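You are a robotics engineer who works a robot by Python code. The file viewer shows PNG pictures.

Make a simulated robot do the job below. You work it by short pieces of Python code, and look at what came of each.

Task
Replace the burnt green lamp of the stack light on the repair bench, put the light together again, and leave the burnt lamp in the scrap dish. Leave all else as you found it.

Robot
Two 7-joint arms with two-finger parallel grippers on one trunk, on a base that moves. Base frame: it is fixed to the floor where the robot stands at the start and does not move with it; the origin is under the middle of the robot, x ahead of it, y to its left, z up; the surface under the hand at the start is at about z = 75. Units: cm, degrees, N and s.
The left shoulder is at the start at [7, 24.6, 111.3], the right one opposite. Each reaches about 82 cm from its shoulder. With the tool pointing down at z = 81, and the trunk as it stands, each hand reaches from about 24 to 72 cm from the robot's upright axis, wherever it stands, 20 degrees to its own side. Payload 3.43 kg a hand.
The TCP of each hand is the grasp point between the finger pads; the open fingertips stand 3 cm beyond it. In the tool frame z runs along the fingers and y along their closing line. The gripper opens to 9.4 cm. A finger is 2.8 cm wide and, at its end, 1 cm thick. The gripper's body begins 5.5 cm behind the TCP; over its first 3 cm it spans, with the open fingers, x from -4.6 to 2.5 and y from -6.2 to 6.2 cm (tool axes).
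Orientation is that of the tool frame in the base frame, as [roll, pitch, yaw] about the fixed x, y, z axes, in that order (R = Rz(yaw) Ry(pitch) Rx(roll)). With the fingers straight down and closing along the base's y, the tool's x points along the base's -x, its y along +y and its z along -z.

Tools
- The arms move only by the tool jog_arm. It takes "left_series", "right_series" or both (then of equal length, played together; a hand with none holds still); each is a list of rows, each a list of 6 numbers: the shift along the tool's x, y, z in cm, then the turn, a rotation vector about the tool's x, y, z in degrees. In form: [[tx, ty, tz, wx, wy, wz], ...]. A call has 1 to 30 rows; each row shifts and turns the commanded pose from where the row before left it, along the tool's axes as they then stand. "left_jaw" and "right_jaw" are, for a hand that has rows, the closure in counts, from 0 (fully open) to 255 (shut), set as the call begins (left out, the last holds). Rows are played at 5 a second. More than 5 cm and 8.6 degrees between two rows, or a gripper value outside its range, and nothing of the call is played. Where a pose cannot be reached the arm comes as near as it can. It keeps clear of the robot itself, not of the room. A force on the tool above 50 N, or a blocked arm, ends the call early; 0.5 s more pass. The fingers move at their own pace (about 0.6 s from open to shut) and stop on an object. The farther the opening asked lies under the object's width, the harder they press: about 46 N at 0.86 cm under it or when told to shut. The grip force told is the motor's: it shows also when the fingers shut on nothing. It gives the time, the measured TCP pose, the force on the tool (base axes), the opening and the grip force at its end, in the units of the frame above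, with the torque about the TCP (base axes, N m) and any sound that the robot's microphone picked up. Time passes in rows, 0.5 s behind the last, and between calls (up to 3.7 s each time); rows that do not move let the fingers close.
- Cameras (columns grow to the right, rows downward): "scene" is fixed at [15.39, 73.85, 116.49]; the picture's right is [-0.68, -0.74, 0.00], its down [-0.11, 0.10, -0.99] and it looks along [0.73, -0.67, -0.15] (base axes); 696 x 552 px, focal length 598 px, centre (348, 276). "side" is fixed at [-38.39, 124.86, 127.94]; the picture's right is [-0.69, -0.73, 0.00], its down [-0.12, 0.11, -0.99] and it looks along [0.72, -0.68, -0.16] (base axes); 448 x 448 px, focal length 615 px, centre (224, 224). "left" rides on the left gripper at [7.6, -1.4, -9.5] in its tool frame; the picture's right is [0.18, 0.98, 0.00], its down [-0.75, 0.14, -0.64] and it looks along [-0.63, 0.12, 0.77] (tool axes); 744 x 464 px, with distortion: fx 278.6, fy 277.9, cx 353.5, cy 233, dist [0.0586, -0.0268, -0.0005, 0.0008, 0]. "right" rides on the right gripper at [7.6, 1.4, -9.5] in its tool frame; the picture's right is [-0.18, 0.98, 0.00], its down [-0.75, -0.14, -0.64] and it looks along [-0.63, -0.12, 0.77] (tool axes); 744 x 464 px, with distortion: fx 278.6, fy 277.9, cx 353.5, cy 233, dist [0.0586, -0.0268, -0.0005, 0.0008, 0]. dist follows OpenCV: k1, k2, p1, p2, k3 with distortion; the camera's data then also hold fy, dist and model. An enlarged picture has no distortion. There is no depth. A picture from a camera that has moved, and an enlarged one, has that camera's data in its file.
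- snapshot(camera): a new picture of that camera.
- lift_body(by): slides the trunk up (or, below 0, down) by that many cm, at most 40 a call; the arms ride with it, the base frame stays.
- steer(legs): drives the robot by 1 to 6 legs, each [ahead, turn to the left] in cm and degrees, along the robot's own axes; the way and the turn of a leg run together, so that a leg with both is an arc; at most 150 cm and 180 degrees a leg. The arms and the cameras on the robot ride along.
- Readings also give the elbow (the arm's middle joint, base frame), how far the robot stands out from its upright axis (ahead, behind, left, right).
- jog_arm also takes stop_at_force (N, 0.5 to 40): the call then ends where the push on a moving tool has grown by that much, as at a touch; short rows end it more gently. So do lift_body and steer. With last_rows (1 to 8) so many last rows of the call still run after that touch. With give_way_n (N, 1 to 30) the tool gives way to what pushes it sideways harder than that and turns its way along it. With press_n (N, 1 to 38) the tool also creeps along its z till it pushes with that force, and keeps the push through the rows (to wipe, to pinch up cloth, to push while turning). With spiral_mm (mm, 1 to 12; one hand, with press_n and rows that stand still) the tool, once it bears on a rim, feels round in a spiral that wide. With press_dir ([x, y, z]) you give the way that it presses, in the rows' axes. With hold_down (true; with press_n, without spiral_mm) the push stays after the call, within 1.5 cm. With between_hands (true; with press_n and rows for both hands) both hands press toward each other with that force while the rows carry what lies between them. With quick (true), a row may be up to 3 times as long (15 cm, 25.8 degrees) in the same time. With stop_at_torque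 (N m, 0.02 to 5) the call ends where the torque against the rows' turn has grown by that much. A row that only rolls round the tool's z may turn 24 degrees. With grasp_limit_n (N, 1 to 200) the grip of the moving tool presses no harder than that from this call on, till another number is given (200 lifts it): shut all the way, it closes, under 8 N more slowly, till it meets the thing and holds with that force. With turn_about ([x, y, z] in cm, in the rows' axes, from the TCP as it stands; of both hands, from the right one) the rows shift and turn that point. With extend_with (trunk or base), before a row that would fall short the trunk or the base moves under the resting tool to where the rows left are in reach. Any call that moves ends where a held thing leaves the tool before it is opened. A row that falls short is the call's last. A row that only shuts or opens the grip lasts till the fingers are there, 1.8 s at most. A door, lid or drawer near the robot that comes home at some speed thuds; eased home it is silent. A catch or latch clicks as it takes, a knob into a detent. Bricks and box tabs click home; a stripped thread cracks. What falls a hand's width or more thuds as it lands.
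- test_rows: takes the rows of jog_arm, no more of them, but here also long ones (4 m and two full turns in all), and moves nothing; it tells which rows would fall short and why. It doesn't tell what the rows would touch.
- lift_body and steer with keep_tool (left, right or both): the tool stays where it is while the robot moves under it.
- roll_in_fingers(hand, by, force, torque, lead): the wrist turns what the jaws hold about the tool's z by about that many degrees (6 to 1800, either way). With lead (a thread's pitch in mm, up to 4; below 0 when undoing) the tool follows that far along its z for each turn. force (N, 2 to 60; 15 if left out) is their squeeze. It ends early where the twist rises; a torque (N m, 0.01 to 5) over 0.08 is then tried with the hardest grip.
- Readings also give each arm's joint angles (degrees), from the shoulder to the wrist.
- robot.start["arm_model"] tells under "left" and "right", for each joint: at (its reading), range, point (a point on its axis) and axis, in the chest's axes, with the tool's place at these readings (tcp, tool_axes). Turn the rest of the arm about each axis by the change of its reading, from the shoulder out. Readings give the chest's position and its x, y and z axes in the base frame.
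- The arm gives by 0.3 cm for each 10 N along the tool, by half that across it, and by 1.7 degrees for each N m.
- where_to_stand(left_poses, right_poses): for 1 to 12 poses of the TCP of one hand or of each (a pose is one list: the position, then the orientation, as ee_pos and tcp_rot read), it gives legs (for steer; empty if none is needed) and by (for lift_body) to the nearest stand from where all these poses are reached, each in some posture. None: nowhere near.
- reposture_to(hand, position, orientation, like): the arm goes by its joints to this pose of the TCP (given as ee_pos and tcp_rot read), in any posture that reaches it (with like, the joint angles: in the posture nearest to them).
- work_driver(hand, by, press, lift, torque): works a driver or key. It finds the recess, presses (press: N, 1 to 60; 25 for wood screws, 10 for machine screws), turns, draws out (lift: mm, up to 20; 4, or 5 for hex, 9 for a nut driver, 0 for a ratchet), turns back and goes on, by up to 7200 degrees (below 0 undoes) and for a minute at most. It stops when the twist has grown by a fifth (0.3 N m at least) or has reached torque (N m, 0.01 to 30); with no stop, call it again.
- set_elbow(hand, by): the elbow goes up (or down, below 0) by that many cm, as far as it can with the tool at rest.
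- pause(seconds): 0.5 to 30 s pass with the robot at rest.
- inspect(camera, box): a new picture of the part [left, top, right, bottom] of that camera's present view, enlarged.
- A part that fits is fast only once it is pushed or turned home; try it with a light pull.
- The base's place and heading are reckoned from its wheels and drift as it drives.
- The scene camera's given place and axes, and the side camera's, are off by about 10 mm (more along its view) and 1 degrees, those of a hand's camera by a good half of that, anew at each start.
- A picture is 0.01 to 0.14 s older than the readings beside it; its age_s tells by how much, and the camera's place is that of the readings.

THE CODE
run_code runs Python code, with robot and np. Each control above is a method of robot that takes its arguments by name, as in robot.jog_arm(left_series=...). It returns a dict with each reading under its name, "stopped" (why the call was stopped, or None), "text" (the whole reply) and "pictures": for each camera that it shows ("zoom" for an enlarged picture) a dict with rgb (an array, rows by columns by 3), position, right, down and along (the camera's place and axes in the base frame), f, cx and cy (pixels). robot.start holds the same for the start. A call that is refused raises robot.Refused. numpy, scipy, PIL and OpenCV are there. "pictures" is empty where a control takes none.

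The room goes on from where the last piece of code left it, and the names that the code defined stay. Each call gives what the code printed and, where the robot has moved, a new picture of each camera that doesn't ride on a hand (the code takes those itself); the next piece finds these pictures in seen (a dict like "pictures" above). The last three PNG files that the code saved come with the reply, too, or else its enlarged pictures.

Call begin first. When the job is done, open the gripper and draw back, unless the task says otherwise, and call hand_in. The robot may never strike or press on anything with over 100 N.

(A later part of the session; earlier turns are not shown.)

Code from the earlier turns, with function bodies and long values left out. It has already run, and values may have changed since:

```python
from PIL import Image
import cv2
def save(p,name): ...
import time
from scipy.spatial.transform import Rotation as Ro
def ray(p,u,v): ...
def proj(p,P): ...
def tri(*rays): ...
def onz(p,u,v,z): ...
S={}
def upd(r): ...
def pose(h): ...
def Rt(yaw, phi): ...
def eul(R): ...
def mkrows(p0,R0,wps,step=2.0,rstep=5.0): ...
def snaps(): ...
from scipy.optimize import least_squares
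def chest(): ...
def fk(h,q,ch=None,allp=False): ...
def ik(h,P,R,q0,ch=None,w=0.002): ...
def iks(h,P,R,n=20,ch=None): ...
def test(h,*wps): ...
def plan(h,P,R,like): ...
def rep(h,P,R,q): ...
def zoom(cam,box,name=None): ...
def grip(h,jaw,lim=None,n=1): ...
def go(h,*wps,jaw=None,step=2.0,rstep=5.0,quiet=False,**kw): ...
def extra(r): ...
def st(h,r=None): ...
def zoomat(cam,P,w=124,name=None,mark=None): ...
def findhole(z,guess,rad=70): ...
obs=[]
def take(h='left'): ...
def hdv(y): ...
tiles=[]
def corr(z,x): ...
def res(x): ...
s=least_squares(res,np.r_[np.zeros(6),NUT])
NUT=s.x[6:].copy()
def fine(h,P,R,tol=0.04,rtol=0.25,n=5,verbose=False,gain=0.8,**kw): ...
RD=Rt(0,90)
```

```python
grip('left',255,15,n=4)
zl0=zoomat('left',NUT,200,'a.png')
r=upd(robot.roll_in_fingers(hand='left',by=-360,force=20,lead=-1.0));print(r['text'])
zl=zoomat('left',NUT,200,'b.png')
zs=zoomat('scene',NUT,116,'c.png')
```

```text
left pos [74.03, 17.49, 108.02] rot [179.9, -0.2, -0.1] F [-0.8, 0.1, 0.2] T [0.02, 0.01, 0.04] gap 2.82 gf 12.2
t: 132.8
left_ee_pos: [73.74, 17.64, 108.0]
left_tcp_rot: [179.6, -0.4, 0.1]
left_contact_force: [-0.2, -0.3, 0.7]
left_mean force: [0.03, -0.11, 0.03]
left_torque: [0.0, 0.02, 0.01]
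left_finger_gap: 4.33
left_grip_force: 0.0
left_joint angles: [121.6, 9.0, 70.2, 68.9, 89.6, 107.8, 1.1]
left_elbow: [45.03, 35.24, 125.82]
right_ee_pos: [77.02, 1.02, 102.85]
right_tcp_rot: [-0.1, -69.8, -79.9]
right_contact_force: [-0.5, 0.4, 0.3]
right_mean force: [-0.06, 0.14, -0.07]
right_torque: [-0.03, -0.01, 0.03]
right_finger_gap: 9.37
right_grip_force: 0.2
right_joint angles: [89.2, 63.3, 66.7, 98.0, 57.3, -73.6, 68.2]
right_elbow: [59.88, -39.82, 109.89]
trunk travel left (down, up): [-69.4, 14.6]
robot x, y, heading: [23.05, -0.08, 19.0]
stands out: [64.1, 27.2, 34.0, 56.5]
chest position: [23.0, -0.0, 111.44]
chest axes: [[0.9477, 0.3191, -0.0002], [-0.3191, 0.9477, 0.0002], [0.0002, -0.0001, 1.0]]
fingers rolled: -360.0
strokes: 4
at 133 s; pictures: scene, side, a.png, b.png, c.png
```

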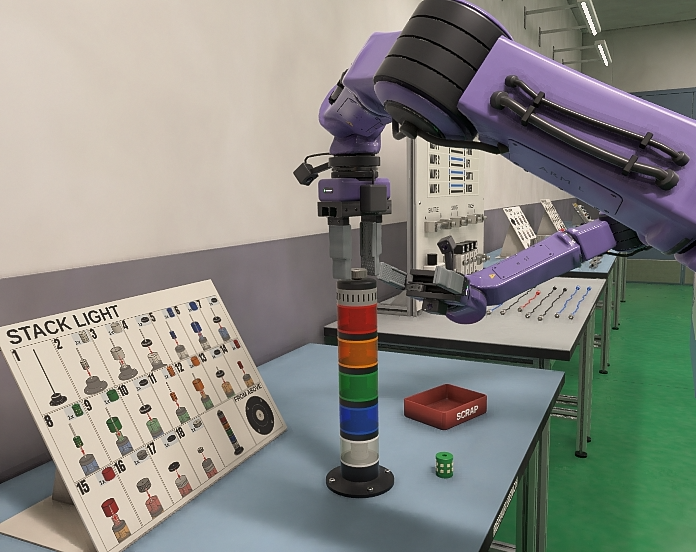

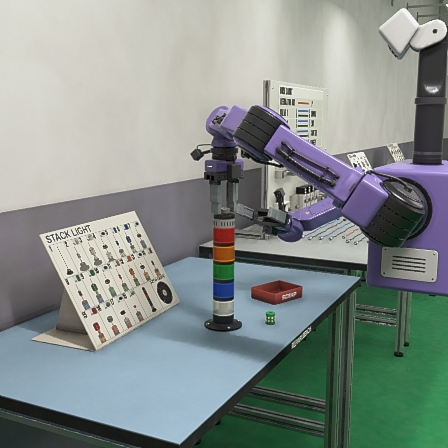

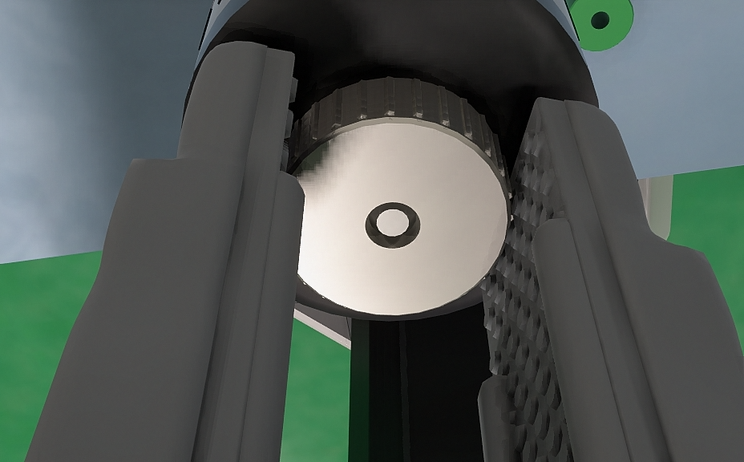

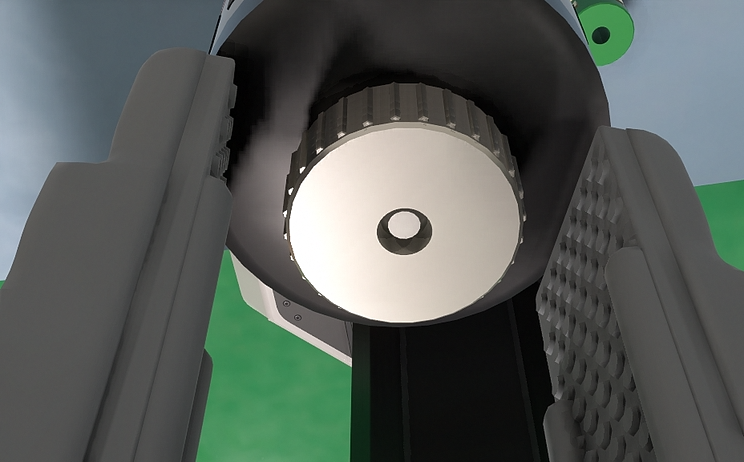

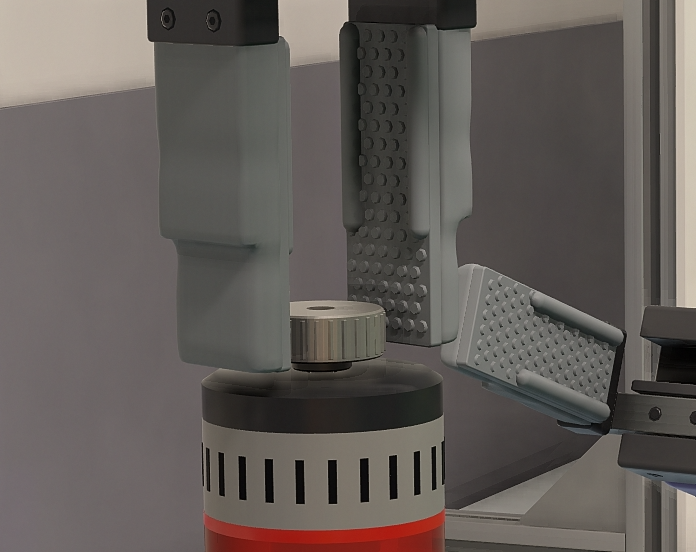

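```python
fine('left',[NUT[0],NUT[1],108.05],RD)
t0=time.time()
r=upd(robot.roll_in_fingers(hand='left',by=-1080,force=20,lead=-1.0));st('left');print(extra(r),time.time()-t0)
zl=zoomat('left',NUT,200,'b.png')
zs=zoomat('scene',NUT,116,'c.png')
```

```text
left pos [73.98, 17.52, 108.05] rot [-180.0, 0.0, 0.1] F [0.0, -1.0, 0.1] T [-0.01, -0.02, 0.01] gap 4.33 gf 0.0
left pos [73.77, 17.55, 108.19] rot [179.9, -0.6, 150.1] F [0.1, 0.4, 0.0] T [0.0, 0.01, -0.01] gap 4.23 gf 0.0
fingers rolled: -870.0 | strokes: 6 90.10762858390808
at 195 s; pictures: scene, side, b.png, c.png
```

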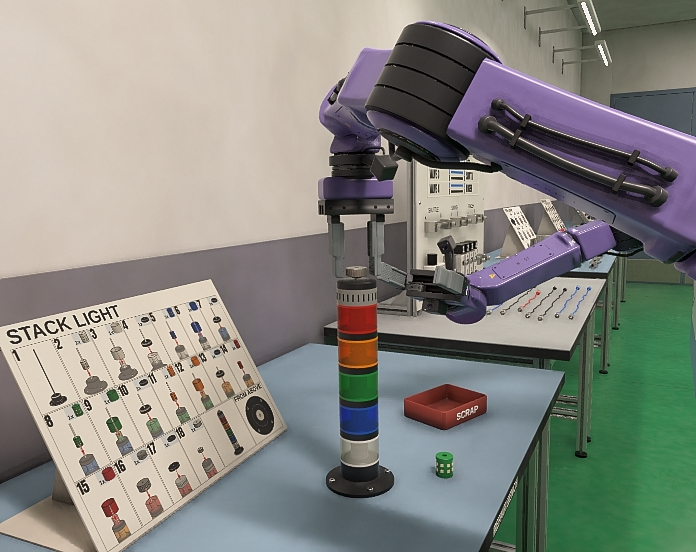

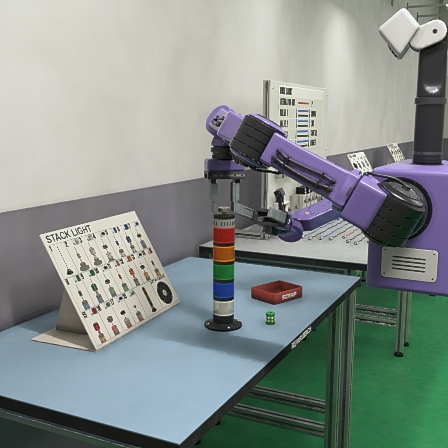

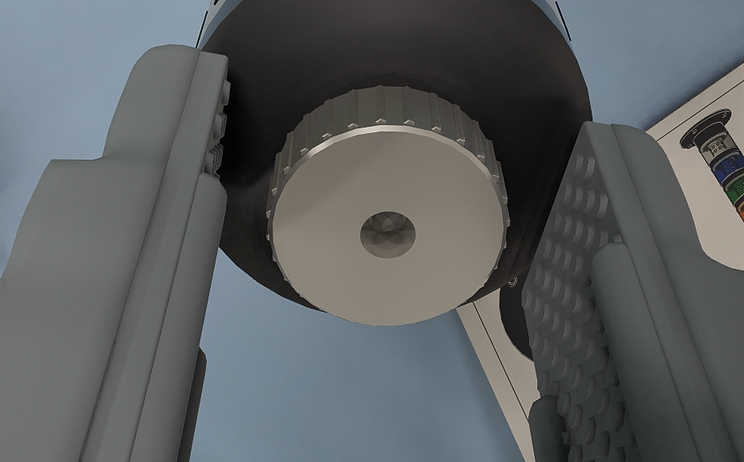

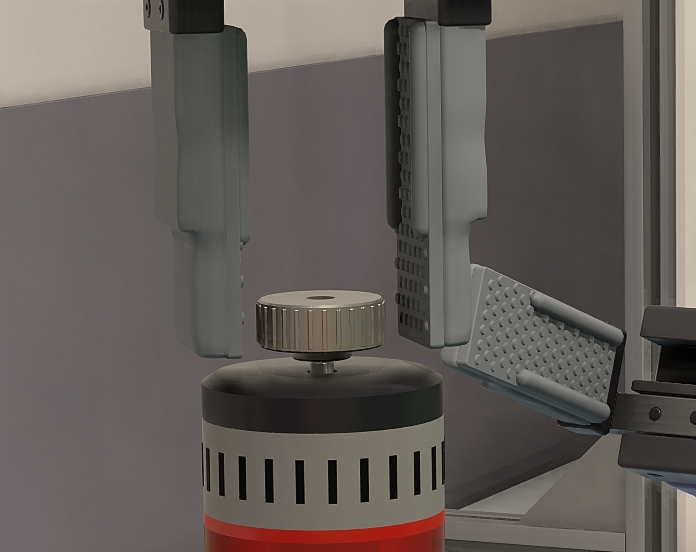

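```python
print(r['text'][-400:], r['stopped'])
go('left',([NUT[0],NUT[1],108.3],RD),rstep=8)
fine('left',[NUT[0],NUT[1],108.3],RD)
r=upd(robot.roll_in_fingers(hand='left',by=-1080,force=20,lead=-1.0));st('left');print(extra(r))
zl=zoomat('left',NUT,200,'b.png')
zs=zoomat('scene',NUT,116,'c.png')
```

```text
_grip_force: 0.0
right_joint angles: [89.2, 63.3, 66.7, 98.0, 57.3, -73.6, 68.2]
right_elbow: [59.88, -39.82, 109.89]
trunk travel left (down, up): [-69.4, 14.6]
robot x, y, heading: [23.05, -0.08, 19.0]
stands out: [59.6, 27.2, 33.8, 56.5]
chest position: [23.0, 0.01, 111.44]
chest axes: [[0.9478, 0.319, -0.0002], [-0.319, 0.9478, 0.0002], [0.0002, -0.0001, 1.0]]
fingers rolled: -870.0
strokes: 6 None
left pos [74.09, 17.41, 108.43] rot [-179.6, -0.1, 0.1] F [-0.4, 0.1, 0.1] T [0.01, 0.01, -0.01] gap 4.23 gf 0.0
left pos [74.19, 17.46, 108.35] rot [-180.0, -0.2, -0.1] F [0.2, 0.2, 0.3] T [0.01, -0.04, 0.01] gap 4.23 gf 0.1
left pos [73.85, 17.59, 108.75] rot [-179.8, 0.0, 150.3] F [0.3, 0.0, 0.7] T [0.01, 0.0, 0.01] gap 2.73 gf 17.2
fingers rolled: -330.0 | strokes: 3 | stopped: it has come off its thread and is still held
at 224 s; pictures: scene, side, b.png, c.png
```

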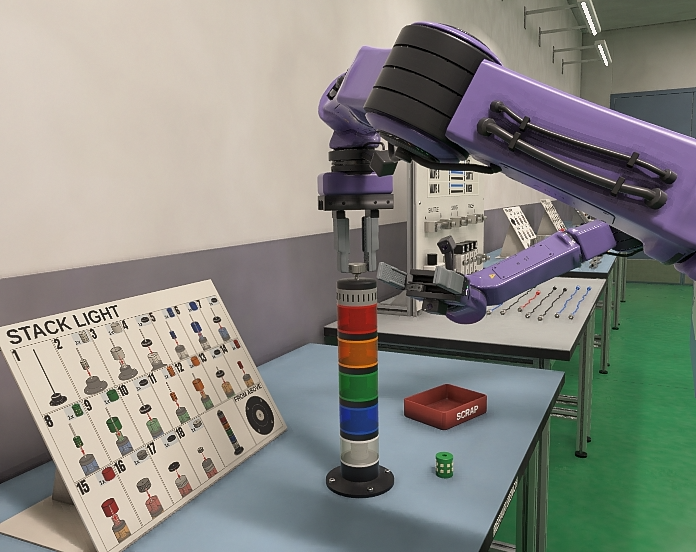

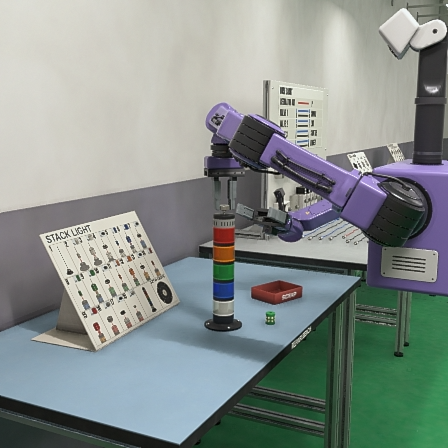

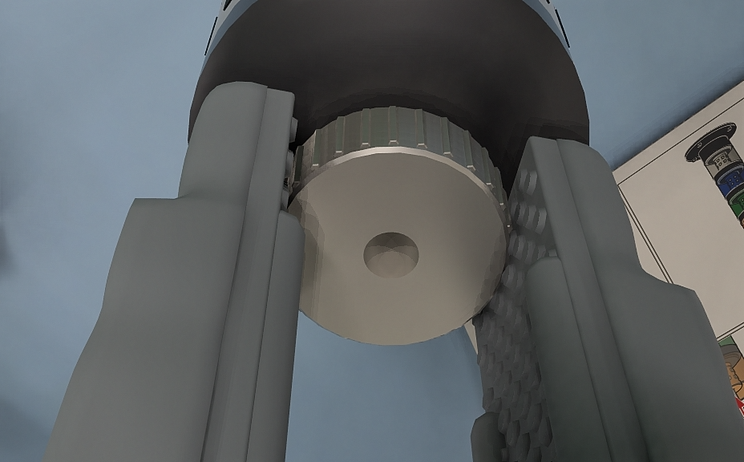

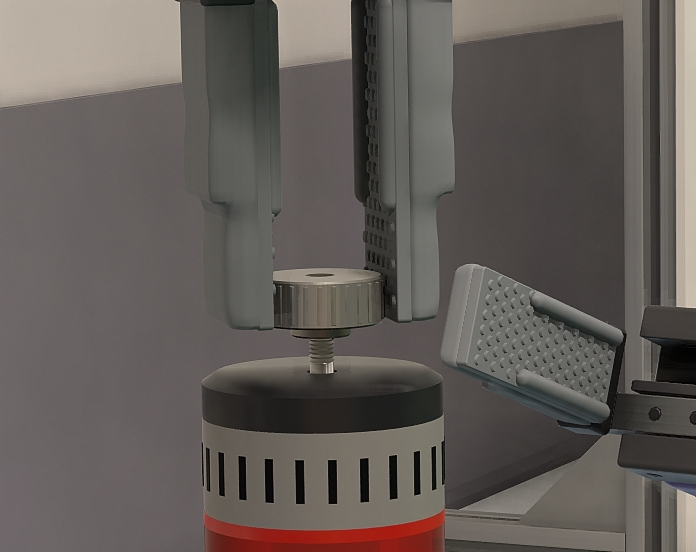

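```python
UV=hdv(19);VV=hdv(109)
def B(u,v,z): 
    p=NUT+u*UV+v*VV;p[2]=z;return p
LOG={}
p,R=pose('left');LOG['nut_off']=(p,R,zl)
go('left',p+[0,0,1.5],step=0.25,stop_at_force=5)
zs=zoomat('scene',NUT,116,'a.png')
go('left',(p+[0,0,4],Rt(150,90)))
Rn=Rt(150,90)
test('left',(B(0,14,112),Rn),(B(8,42,100),Rn),(B(8,42,78.4),Rn))
go('left',(B(0,14,112),Rn),(B(6,42,104),Rn),step=3)
print(S['left_joint angles'])
l=robot.snapshot(camera='left')['pictures']['left'];save(l,'b.png')
```

```text
left pos [73.77, 17.39, 110.29] rot [-179.8, 0.0, 150.2] F [-0.2, 0.5, -1.1] T [-0.01, -0.02, 0.03] gap 2.73 gf 16.9
left pos [73.95, 17.67, 112.88] rot [-179.9, 0.0, 150.3] F [-0.1, 0.5, -0.4] T [-0.01, 0.02, -0.02] gap 2.73 gf 16.8
every row is in reach
left pos [65.94, 59.53, 104.09] rot [-180.0, -0.1, 149.8] F [1.6, -0.6, -0.3] T [-0.02, 0.01, -0.03] gap 2.73 gf 17.1
[119.2, 47.6, 59.1, 60.0, 73.4, 113.3, 101.5]
at 231 s; pictures: scene, side, a.png, b.png
```

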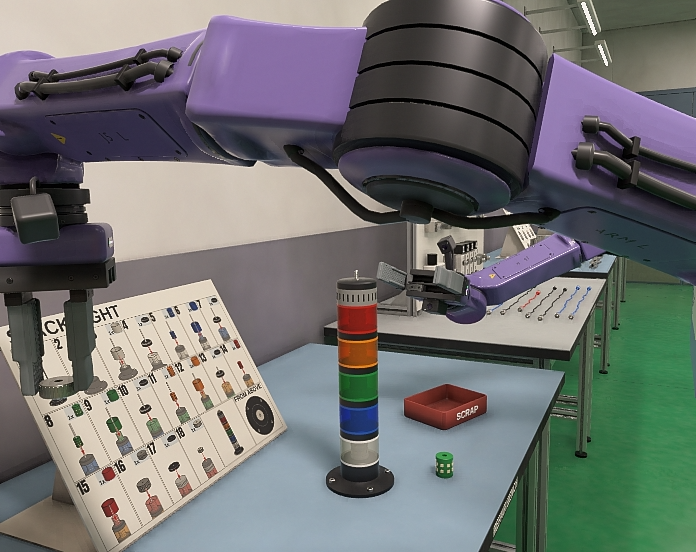

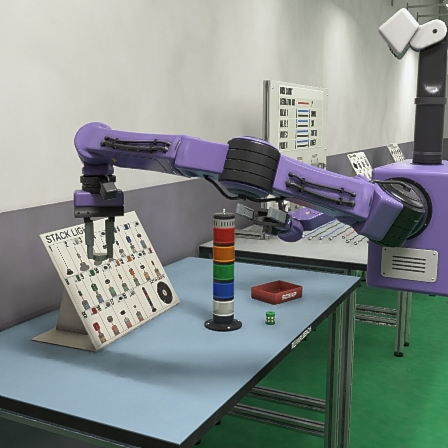

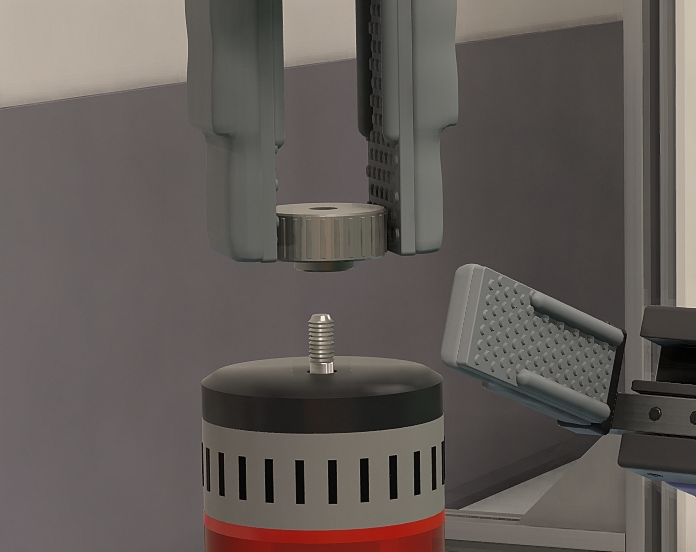

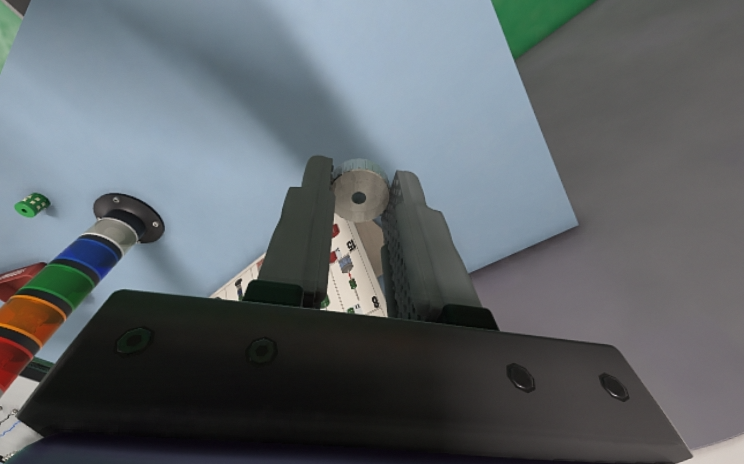

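```python
go('left',(B(6,42,80),Rn),step=3)
fine('left',B(6,42,79.2),Rn,n=3,tol=0.08)
go('left',(B(6,42,78.0),Rn),step=0.1,stop_at_force=2.5)
zl=zoomat('left',B(6,42,76),200,'a.png')
LOG['nut_put']=pose('left')+(zl,)
```

```text
left pos [66.48, 58.53, 80.05] rot [179.8, 0.3, 150.1] F [-0.4, 0.0, -0.5] T [0.0, 0.0, 0.0] gap 2.73 gf 16.7
left pos [65.91, 59.12, 79.22] rot [-179.9, 0.1, 150.1] F [0.8, 0.7, -0.5] T [-0.01, -0.02, -0.02] gap 2.73 gf 17.4
  >> stopped in row 9 (left hand): the force on the tool changed by as much as was asked; the commanded pose now lies on the row's line, as far along as the tool got
left pos [65.81, 59.37, 78.69] rot [-179.9, 0.0, 150.2] F [-1.2, 0.3, 0.7] T [0.03, 0.0, -0.01] gap 2.73 gf 16.7
at 237 s; pictures: scene, side, a.png
```

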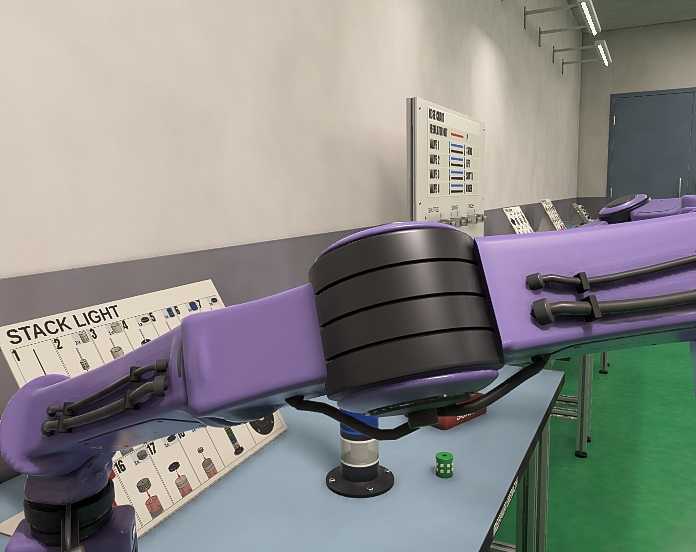

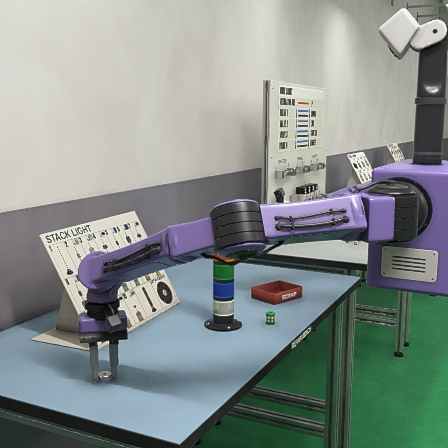

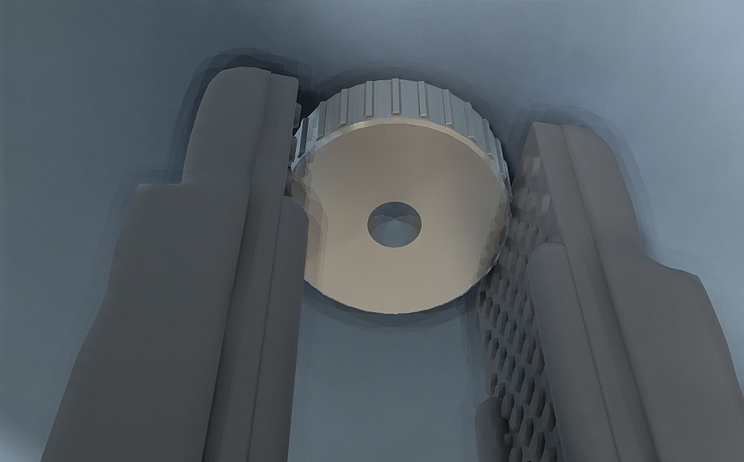

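```python
zs=zoomat('side',B(6,42,76),75,'a.png')
p,R=pose('left')
go('left',p+[0,0,-0.5],step=0.05,stop_at_force=4)
upd(robot.pause(seconds=1));st('left');print(S['left_mean force'])
zs=zoomat('side',B(6,42,76),75,'b.png')
```

```text
>> stopped in row 8 (left hand): the force on the tool changed by as much as was asked; the commanded pose now lies on the row's line, as far along as the tool got
left pos [65.86, 59.34, 78.69] rot [-179.9, 0.0, 150.2] F [-0.2, 0.2, -0.1] T [0.03, 0.02, -0.02] gap 2.73 gf 17.6
left pos [65.93, 59.25, 78.78] rot [-179.9, 0.0, 150.2] F [-0.5, 0.4, 0.6] T [0.02, 0.03, 0.0] gap 2.73 gf 17.2
[-0.18, 0.16, 0.68]
at 240 s; pictures: scene, side, a.png, b.png
```

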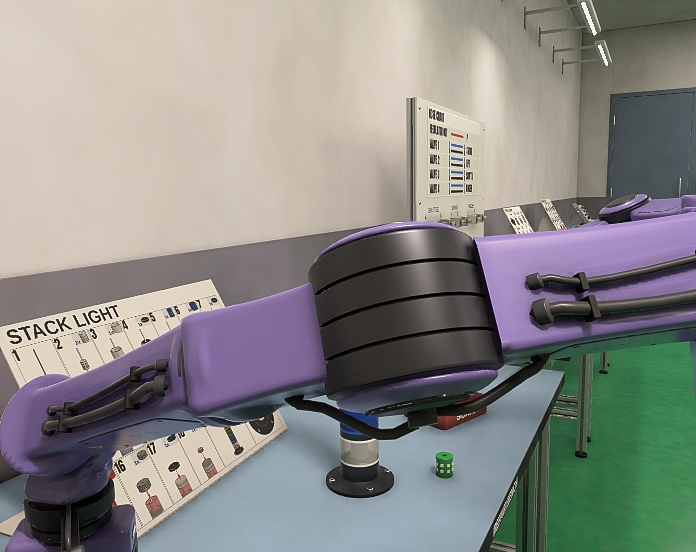

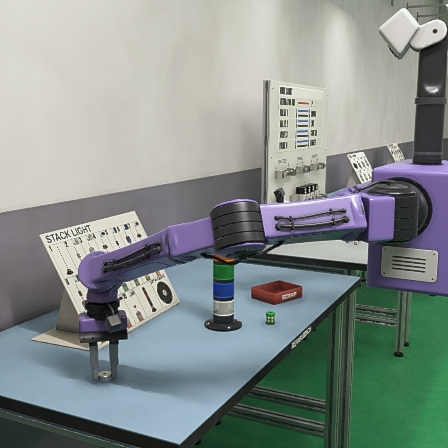

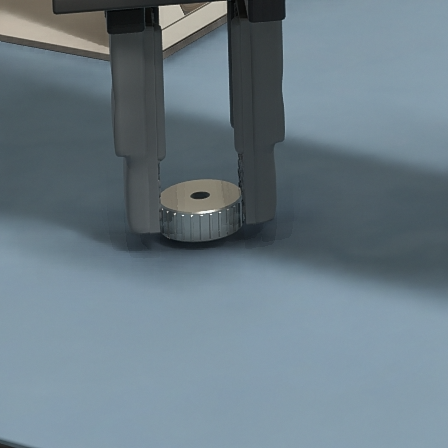

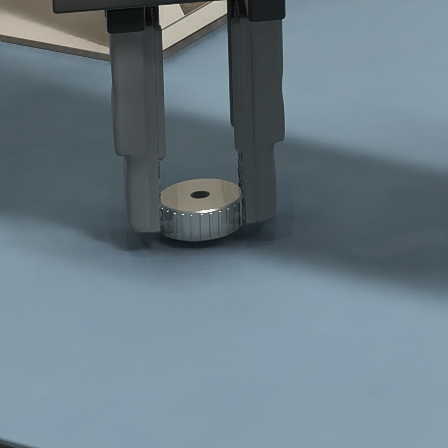

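```python
LOG['nut_put']=pose('left')+(zl,)
grip('left',130,n=2)
p,R=pose('left')
go('left',p+[0,0,3],step=0.7)
zl=zoomat('left',B(6,42,76.5),200,'a.png');LOG['nut_see']=zl
go('left',p+[0,0,20],step=3)
go('left',(B(0,30,108),Rt(10,90)),(B(-6,14,113),Rt(10,30)),step=3,rstep=7,jaw=0)
print(S['left_joint angles'])
zs=zoom('scene',[270,260,450,400],'b.png')
zs2=zoom('scene',[270,370,450,510],'c.png')
```

```text
left pos [65.72, 59.29, 78.74] rot [-179.9, 0.0, 150.2] F [0.3, 0.1, 0.5] T [0.01, 0.01, -0.02] gap 4.65 gf 0.1
left pos [65.77, 59.3, 81.63] rot [-179.9, 0.0, 150.2] F [0.6, 0.9, -0.5] T [-0.01, 0.02, 0.02] gap 4.65 gf 0.1
left pos [66.08, 59.35, 98.77] rot [-180.0, 0.1, 150.2] F [0.3, -0.2, 0.5] T [0.01, 0.02, 0.04] gap 4.65 gf 0.0
left pos [63.37, 28.88, 113.12] rot [179.9, -60.0, 10.0] F [-0.5, -1.0, 0.5] T [0.01, -0.01, 0.01] gap 9.35 gf 0.1
[135.1, 60.4, 69.7, 138.8, 37.8, 79.4, 56.7]
at 251 s; pictures: scene, side, a.png, b.png, c.png
```

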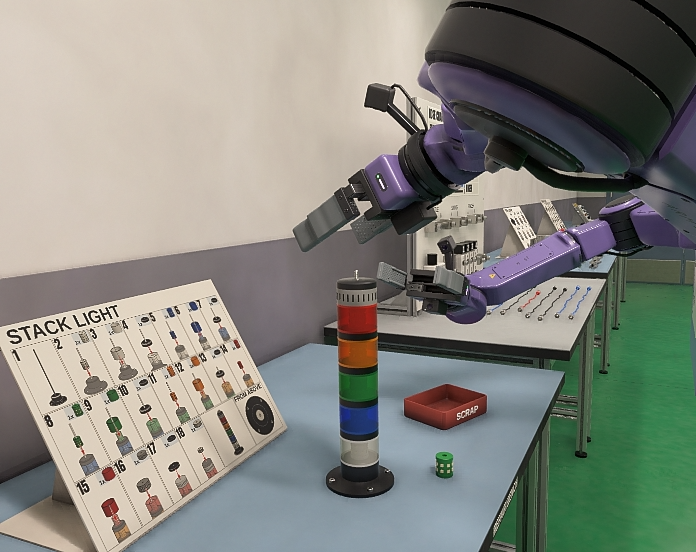

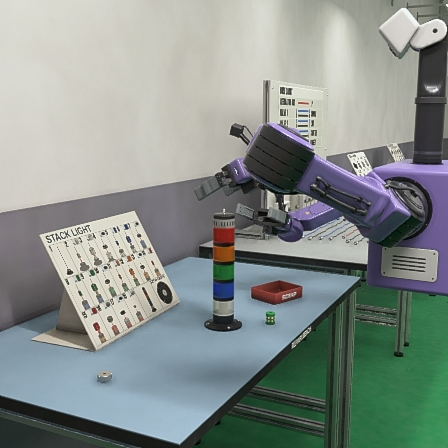

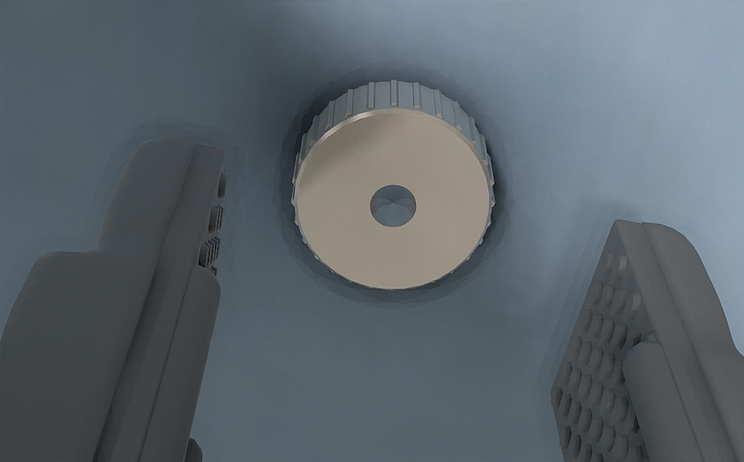

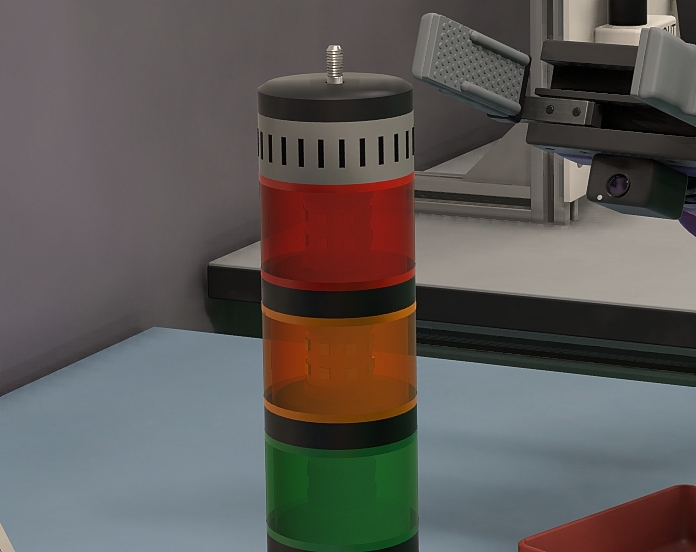

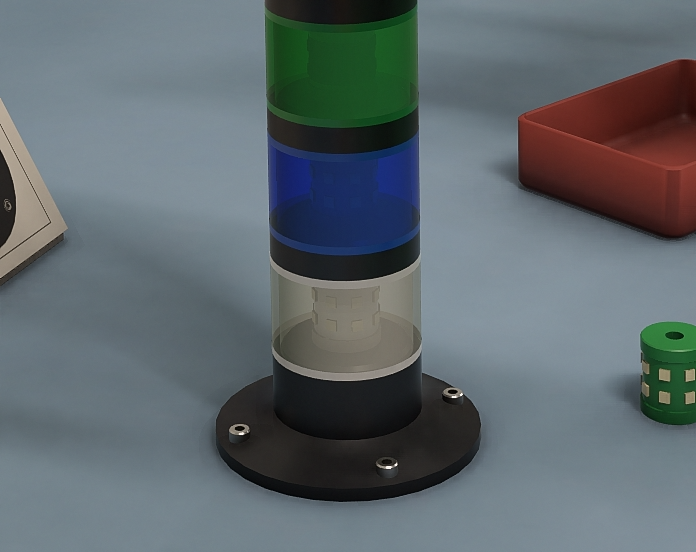

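```python
def hgt(z,u,v,back,dp=np.zeros(3)):
    o,d=ray(z,u,v);o=o+dp;D=np.linalg.norm(NUT[:2]-o[:2])-back
    return o[2]+d[2]*D/np.linalg.norm(d[:2])
print('tip',hgt(zs,335,45,0),'flange bottom',hgt(zs2,348,501,4.75))
a,b=hgt(zs,335,45,0),hgt(zs2,348,501,4.75)
f=lambda x:75+(x-b)*(105.85-75)/(a-b)
for nm,v in dict(cap_edge=99,cap_b=122,buz_b=184,red_b=291,sp_b=318,or_b=424,sp2_b=449).items(): print(nm,round(f(hgt(zs,338,v,2.7)),2))
for nm,v in dict(sp2_b=24,gr_b=127,sp_b=153,bl_b=256,sp_b2=280,wh_b=380).items(): print(nm,round(f(hgt(zs2,345,v,2.7)),2))
o1,d1=ray(zs,260,180);o2,d2=ray(zs,414,180);print('dia',np.arccos(d1@d2)*np.linalg.norm(NUT-[0,0,4.5]-o1))
```

```text
tip 105.08916119354977 flange bottom 74.1935250327669
cap_edge 104.35
cap_b 103.55
buz_b 101.37
red_b 97.57
sp_b 96.61
or_b 92.78
sp2_b 91.86
sp2_b 91.85
gr_b 88.07
sp_b 87.1
bl_b 83.25
sp_b2 82.35
wh_b 78.54
dia 5.501143970227712
at 251 s; pictures: none, as the robot has not moved
```

```python
R0_=Rt(0,30);AH=1.5
def AX(z,yaw=0,c=None,ah=AH):
    c=NUT if c is None else c
    p=np.array([c[0],c[1],z])-ah*hdv(yaw);return p
go('left',(AX(112),R0_),step=2)
go('left',(AX(107),R0_),step=1)
fine('left',AX(107),R0_,n=3,tol=0.06)
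go('left',(AX(104.3),R0_),step=0.5,stop_at_force=4)
fine('left',AX(104.3),R0_)
print(S['left_joint angles'])
def looks(z,w=230):
    P=[NUT[0],NUT[1],z]
    a=zoomat('left',P,w,'a.png');b=zoomat('right',P,150,'b.png');c=zoomat('scene',P,116,'c.png');return a,b,c
a,b,c=looks(104)
```

```text
left pos [72.74, 17.54, 111.96] rot [179.8, -59.8, 0.3] F [0.2, 0.1, 0.2] T [0.0, 0.0, 0.04] gap 9.35 gf 0.1
left pos [72.17, 17.46, 106.88] rot [179.7, -59.8, -0.1] F [0.3, 0.3, -0.6] T [0.01, 0.02, 0.01] gap 9.35 gf 0.1
left pos [72.51, 17.4, 107.04] rot [179.8, -59.8, 0.3] F [-0.9, -0.3, -0.6] T [0.0, -0.04, -0.01] gap 9.35 gf 0.0
left pos [72.51, 17.76, 104.38] rot [179.9, -60.3, 0.1] F [0.1, -0.7, 0.3] T [-0.04, 0.02, 0.02] gap 9.35 gf 0.0
left pos [72.53, 17.5, 104.15] rot [-179.9, -60.2, 0.2] F [-0.2, 0.0, 0.3] T [0.0, 0.03, -0.02] gap 9.35 gf 0.0
[118.0, 32.3, 68.3, 122.8, 22.7, 70.9, 73.9]
at 262 s; pictures: scene, side, a.png, b.png, c.png
```

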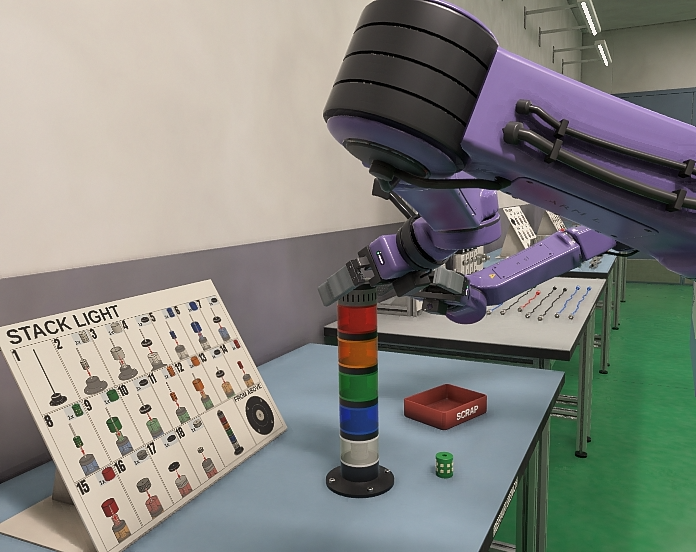

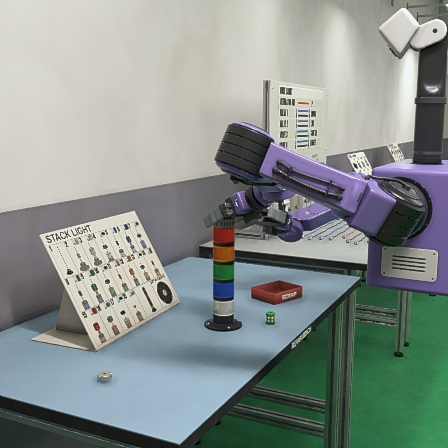

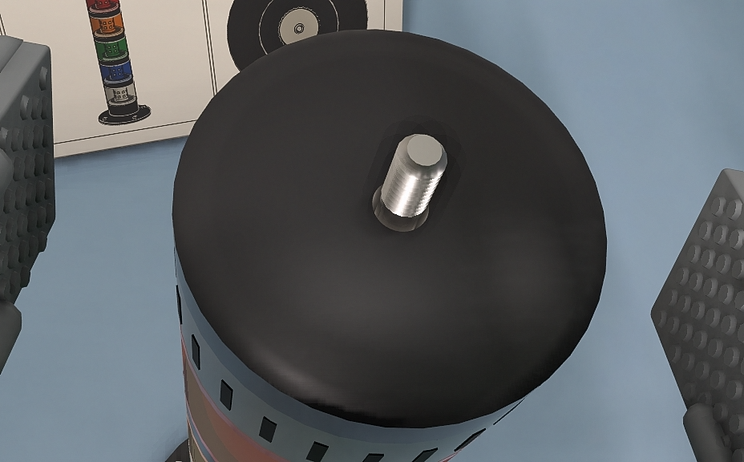

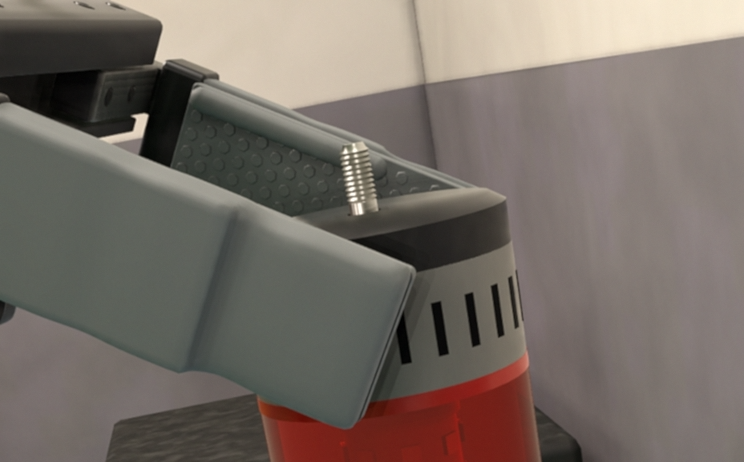

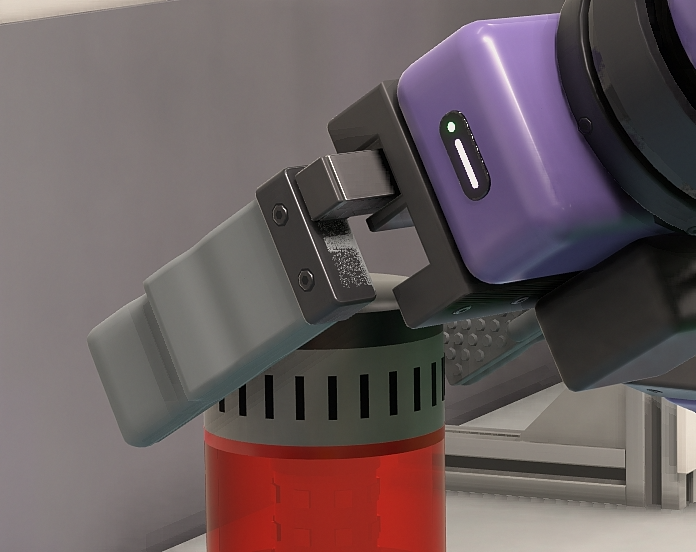

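```python
def jog(h,d,n=1,rv=(0,0,0),hold=0,**kw):
    p0,R0=pose(h)
    row=[float(x) for x in list(R0.T@np.array(d,float)/n)+list(R0.T@np.array(rv,float)/n)]
    r=upd(robot.jog_arm(**{h+'_series':[row]*n+[[0]*6]*hold},**kw));ex=extra(r)
    if ex: print('  >>',ex[:200])
    st(h);return r
jog('left',[0,0,0.15])
grip('left',90,n=1)
grip('left',255,16,n=4)
a,b,c=looks(104);LOG['cap_grip']=pose('left')+(a,)
jog('left',[0,0,0.8],n=4,stop_at_force=6)
a,b,c=looks(104)
```

```text
left pos [72.49, 17.5, 104.48] rot [-179.9, -60.2, 0.1] F [0.2, -0.7, 0.2] T [0.01, -0.01, 0.0] gap 9.35 gf 0.1
left pos [72.48, 17.47, 104.51] rot [-179.8, -60.1, -0.1] F [-0.8, -0.1, -0.1] T [-0.04, 0.01, 0.04] gap 6.05 gf 0.1
left pos [72.49, 17.49, 104.52] rot [-179.9, -60.1, -0.1] F [-0.1, -0.3, 0.7] T [0.04, 0.04, 0.01] gap 5.47 gf 14.0
left pos [72.36, 17.51, 105.17] rot [-179.9, -60.1, -0.1] F [-0.5, 0.3, 0.0] T [0.03, 0.04, -0.01] gap 5.47 gf 13.3
at 267 s; pictures: scene, side, a.png, b.png, c.png
```

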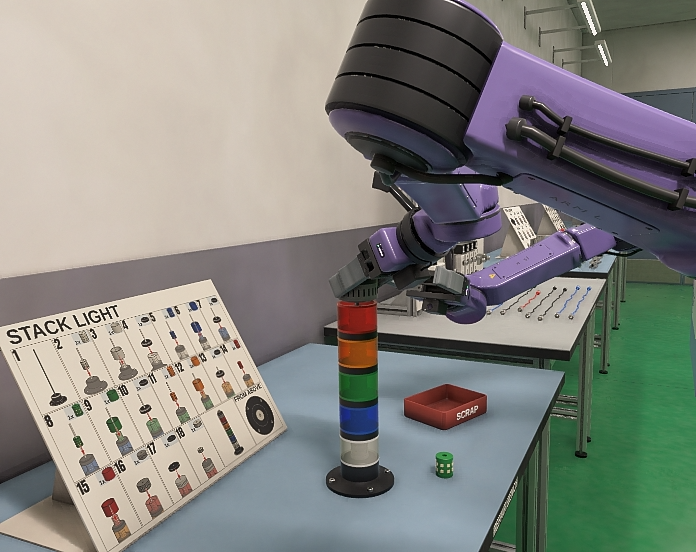

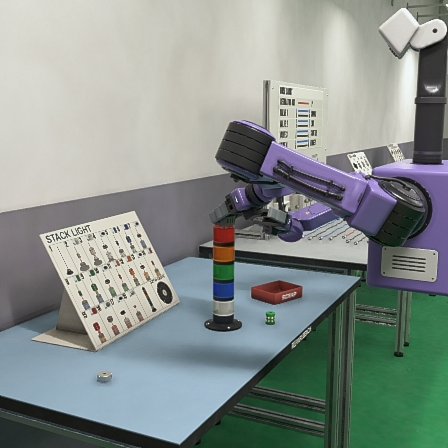

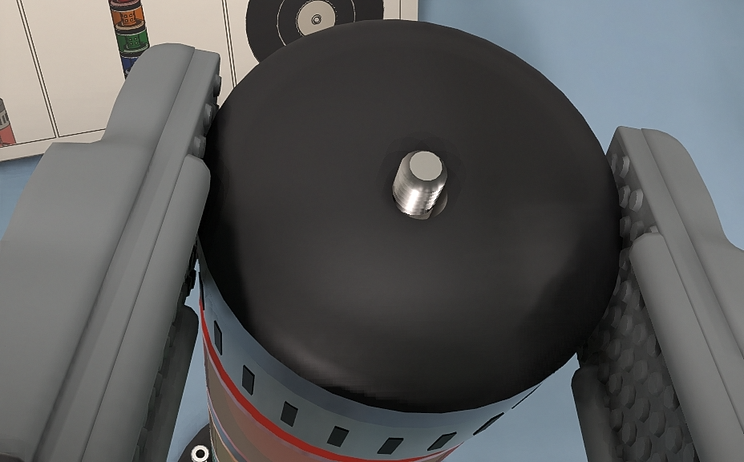

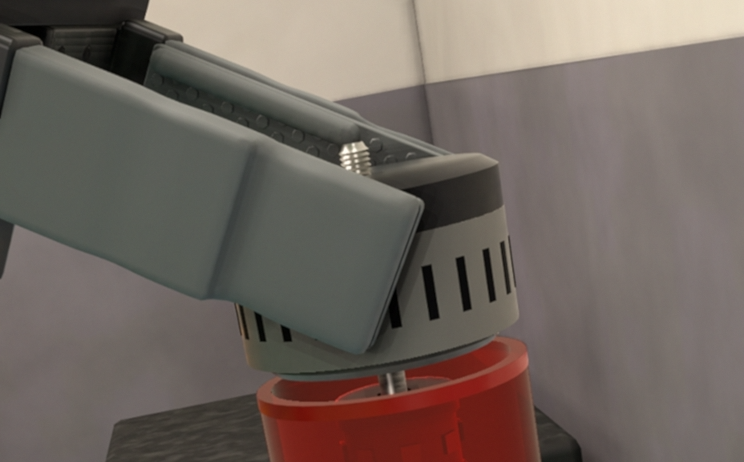

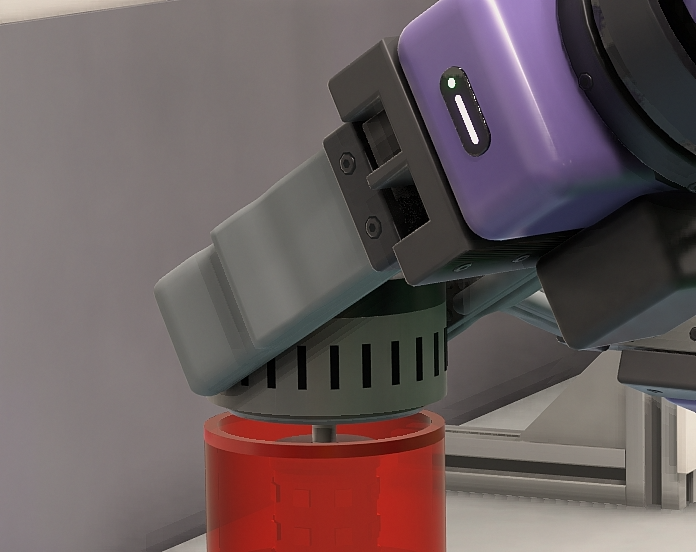

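```python
def slide(z1,step=0.3,f=6,seg=2.0):
    out=[]
    while True:
        p,R=pose('left');dz=z1-p[2]
        if abs(dz)<0.25: break
        dz=np.clip(dz,-seg,seg)
        r=jog('left',[0,0,dz],n=max(1,int(np.ceil(abs(dz)/step))),stop_at_force=f);out.append(pose('left'))
        if r['stopped']: break
    return out
LOG['cap_path']=slide(110.6)
a,b,c=looks(108);LOG['cap_top']=pose('left')+(a,b,c)
Rb=Rt(19,30)
test('left',(B(2,14,111),R0_),(B(4.5,32,98),Rb),(B(4.5,32,78.4),Rb))
```

```text
left pos [72.4, 17.52, 107.31] rot [-179.8, -60.1, -0.3] F [0.1, -0.3, -1.0] T [-0.02, 0.01, 0.04] gap 5.47 gf 13.5
left pos [72.41, 17.51, 109.27] rot [-179.8, -60.1, -0.1] F [0.1, -0.7, -0.7] T [-0.03, 0.0, -0.05] gap 5.47 gf 13.7
left pos [72.59, 17.49, 110.51] rot [-179.9, -60.1, -0.1] F [-0.2, -0.1, -0.1] T [0.03, 0.03, 0.02] gap 5.47 gf 13.3
every row is in reach
at 272 s; pictures: scene, side, a.png, b.png, c.png
```

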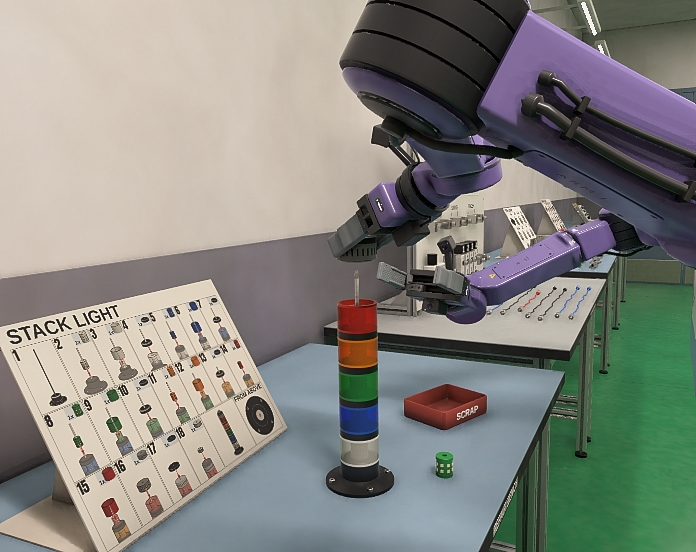

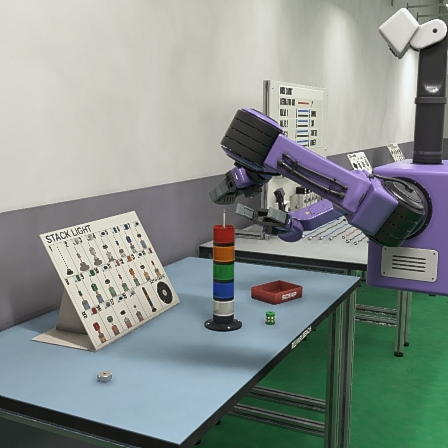

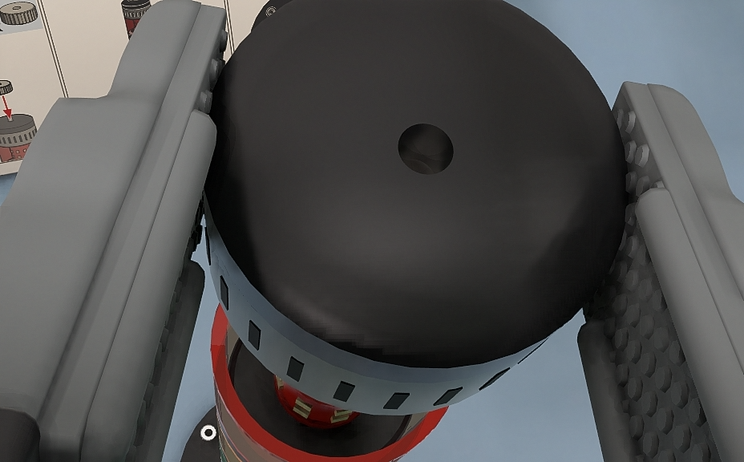

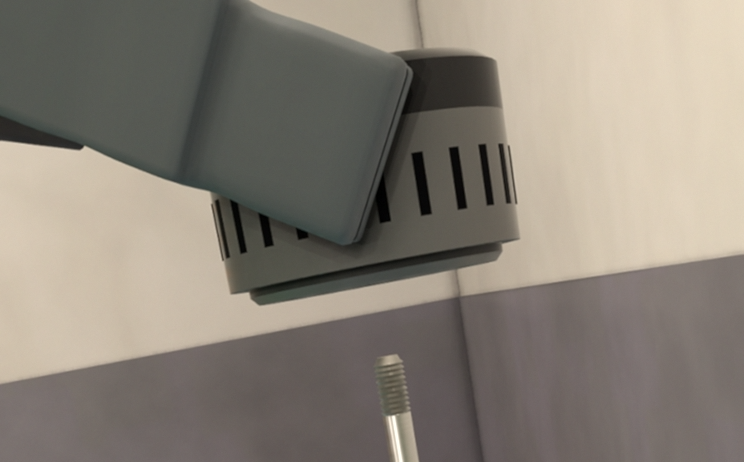

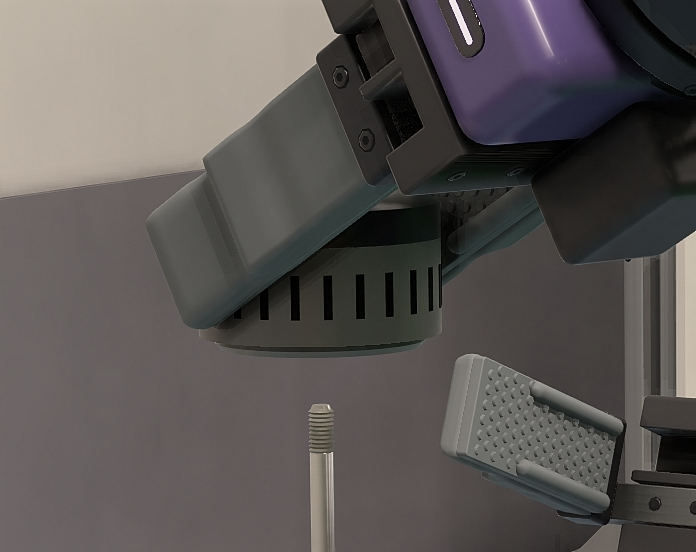

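```python
HB=[245,95,495,251]
def hand(name=None): return zoom('left',HB,name)
def put(nm,u,v,ztcp,yaw=19,via=None):
    R=Rt(yaw,30);c=B(u,v,0)
    LOG[nm+'_hand']=hand()
    p,_=pose('left')
    wps=via if via is not None else [(B(2,13,p[2]+0.5),None)]
    r=go('left',*wps,(AX(max(ztcp+12,p[2]-14),yaw,c),R),(AX(ztcp+2.5,yaw,c),R),step=2.5)
    assert not r['stopped'] and not extra(r)
    go('left',(AX(ztcp+1.0,yaw,c),R),step=0.5,stop_at_force=4)
    fine('left',AX(ztcp+0.8,yaw,c),R,n=2,tol=0.1,gain=0.6)
    r=jog('left',[0,0,-1.4],n=14,stop_at_force=3)
    print(S['left_joint angles'])
    return r
put('cap',6,32,78.5)
hand('a.png');zs=zoomat('side',B(6,32,77),75,'b.png')
```

```text
left pos [67.77, 49.38, 80.96] rot [-179.9, -60.0, 18.6] F [0.8, 0.4, -0.1] T [0.03, -0.03, 0.02] gap 5.47 gf 13.3
left pos [67.69, 49.16, 79.67] rot [-179.7, -59.9, 19.1] F [-0.7, 0.8, -0.9] T [-0.01, 0.02, 0.0] gap 5.47 gf 13.0
left pos [67.97, 49.14, 79.33] rot [-179.9, -59.9, 18.6] F [-0.1, -0.8, -0.8] T [0.01, 0.0, -0.04] gap 5.47 gf 13.3
  >> stopped in row 13 (left hand): the force on the tool changed by as much as was asked; the commanded pose now lies on the row's line, as far along as the tool got
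left pos [67.8, 49.13, 78.32] rot [-179.8, -60.0, 18.7] F [0.2, 0.1, 0.4] T [0.03, -0.01, 0.02] gap 5.47 gf 14.1
[86.4, 64.4, 54.6, 105.9, -21.5, 45.8, 100.1]
at 283 s; pictures: scene, side, a.png, b.png
```

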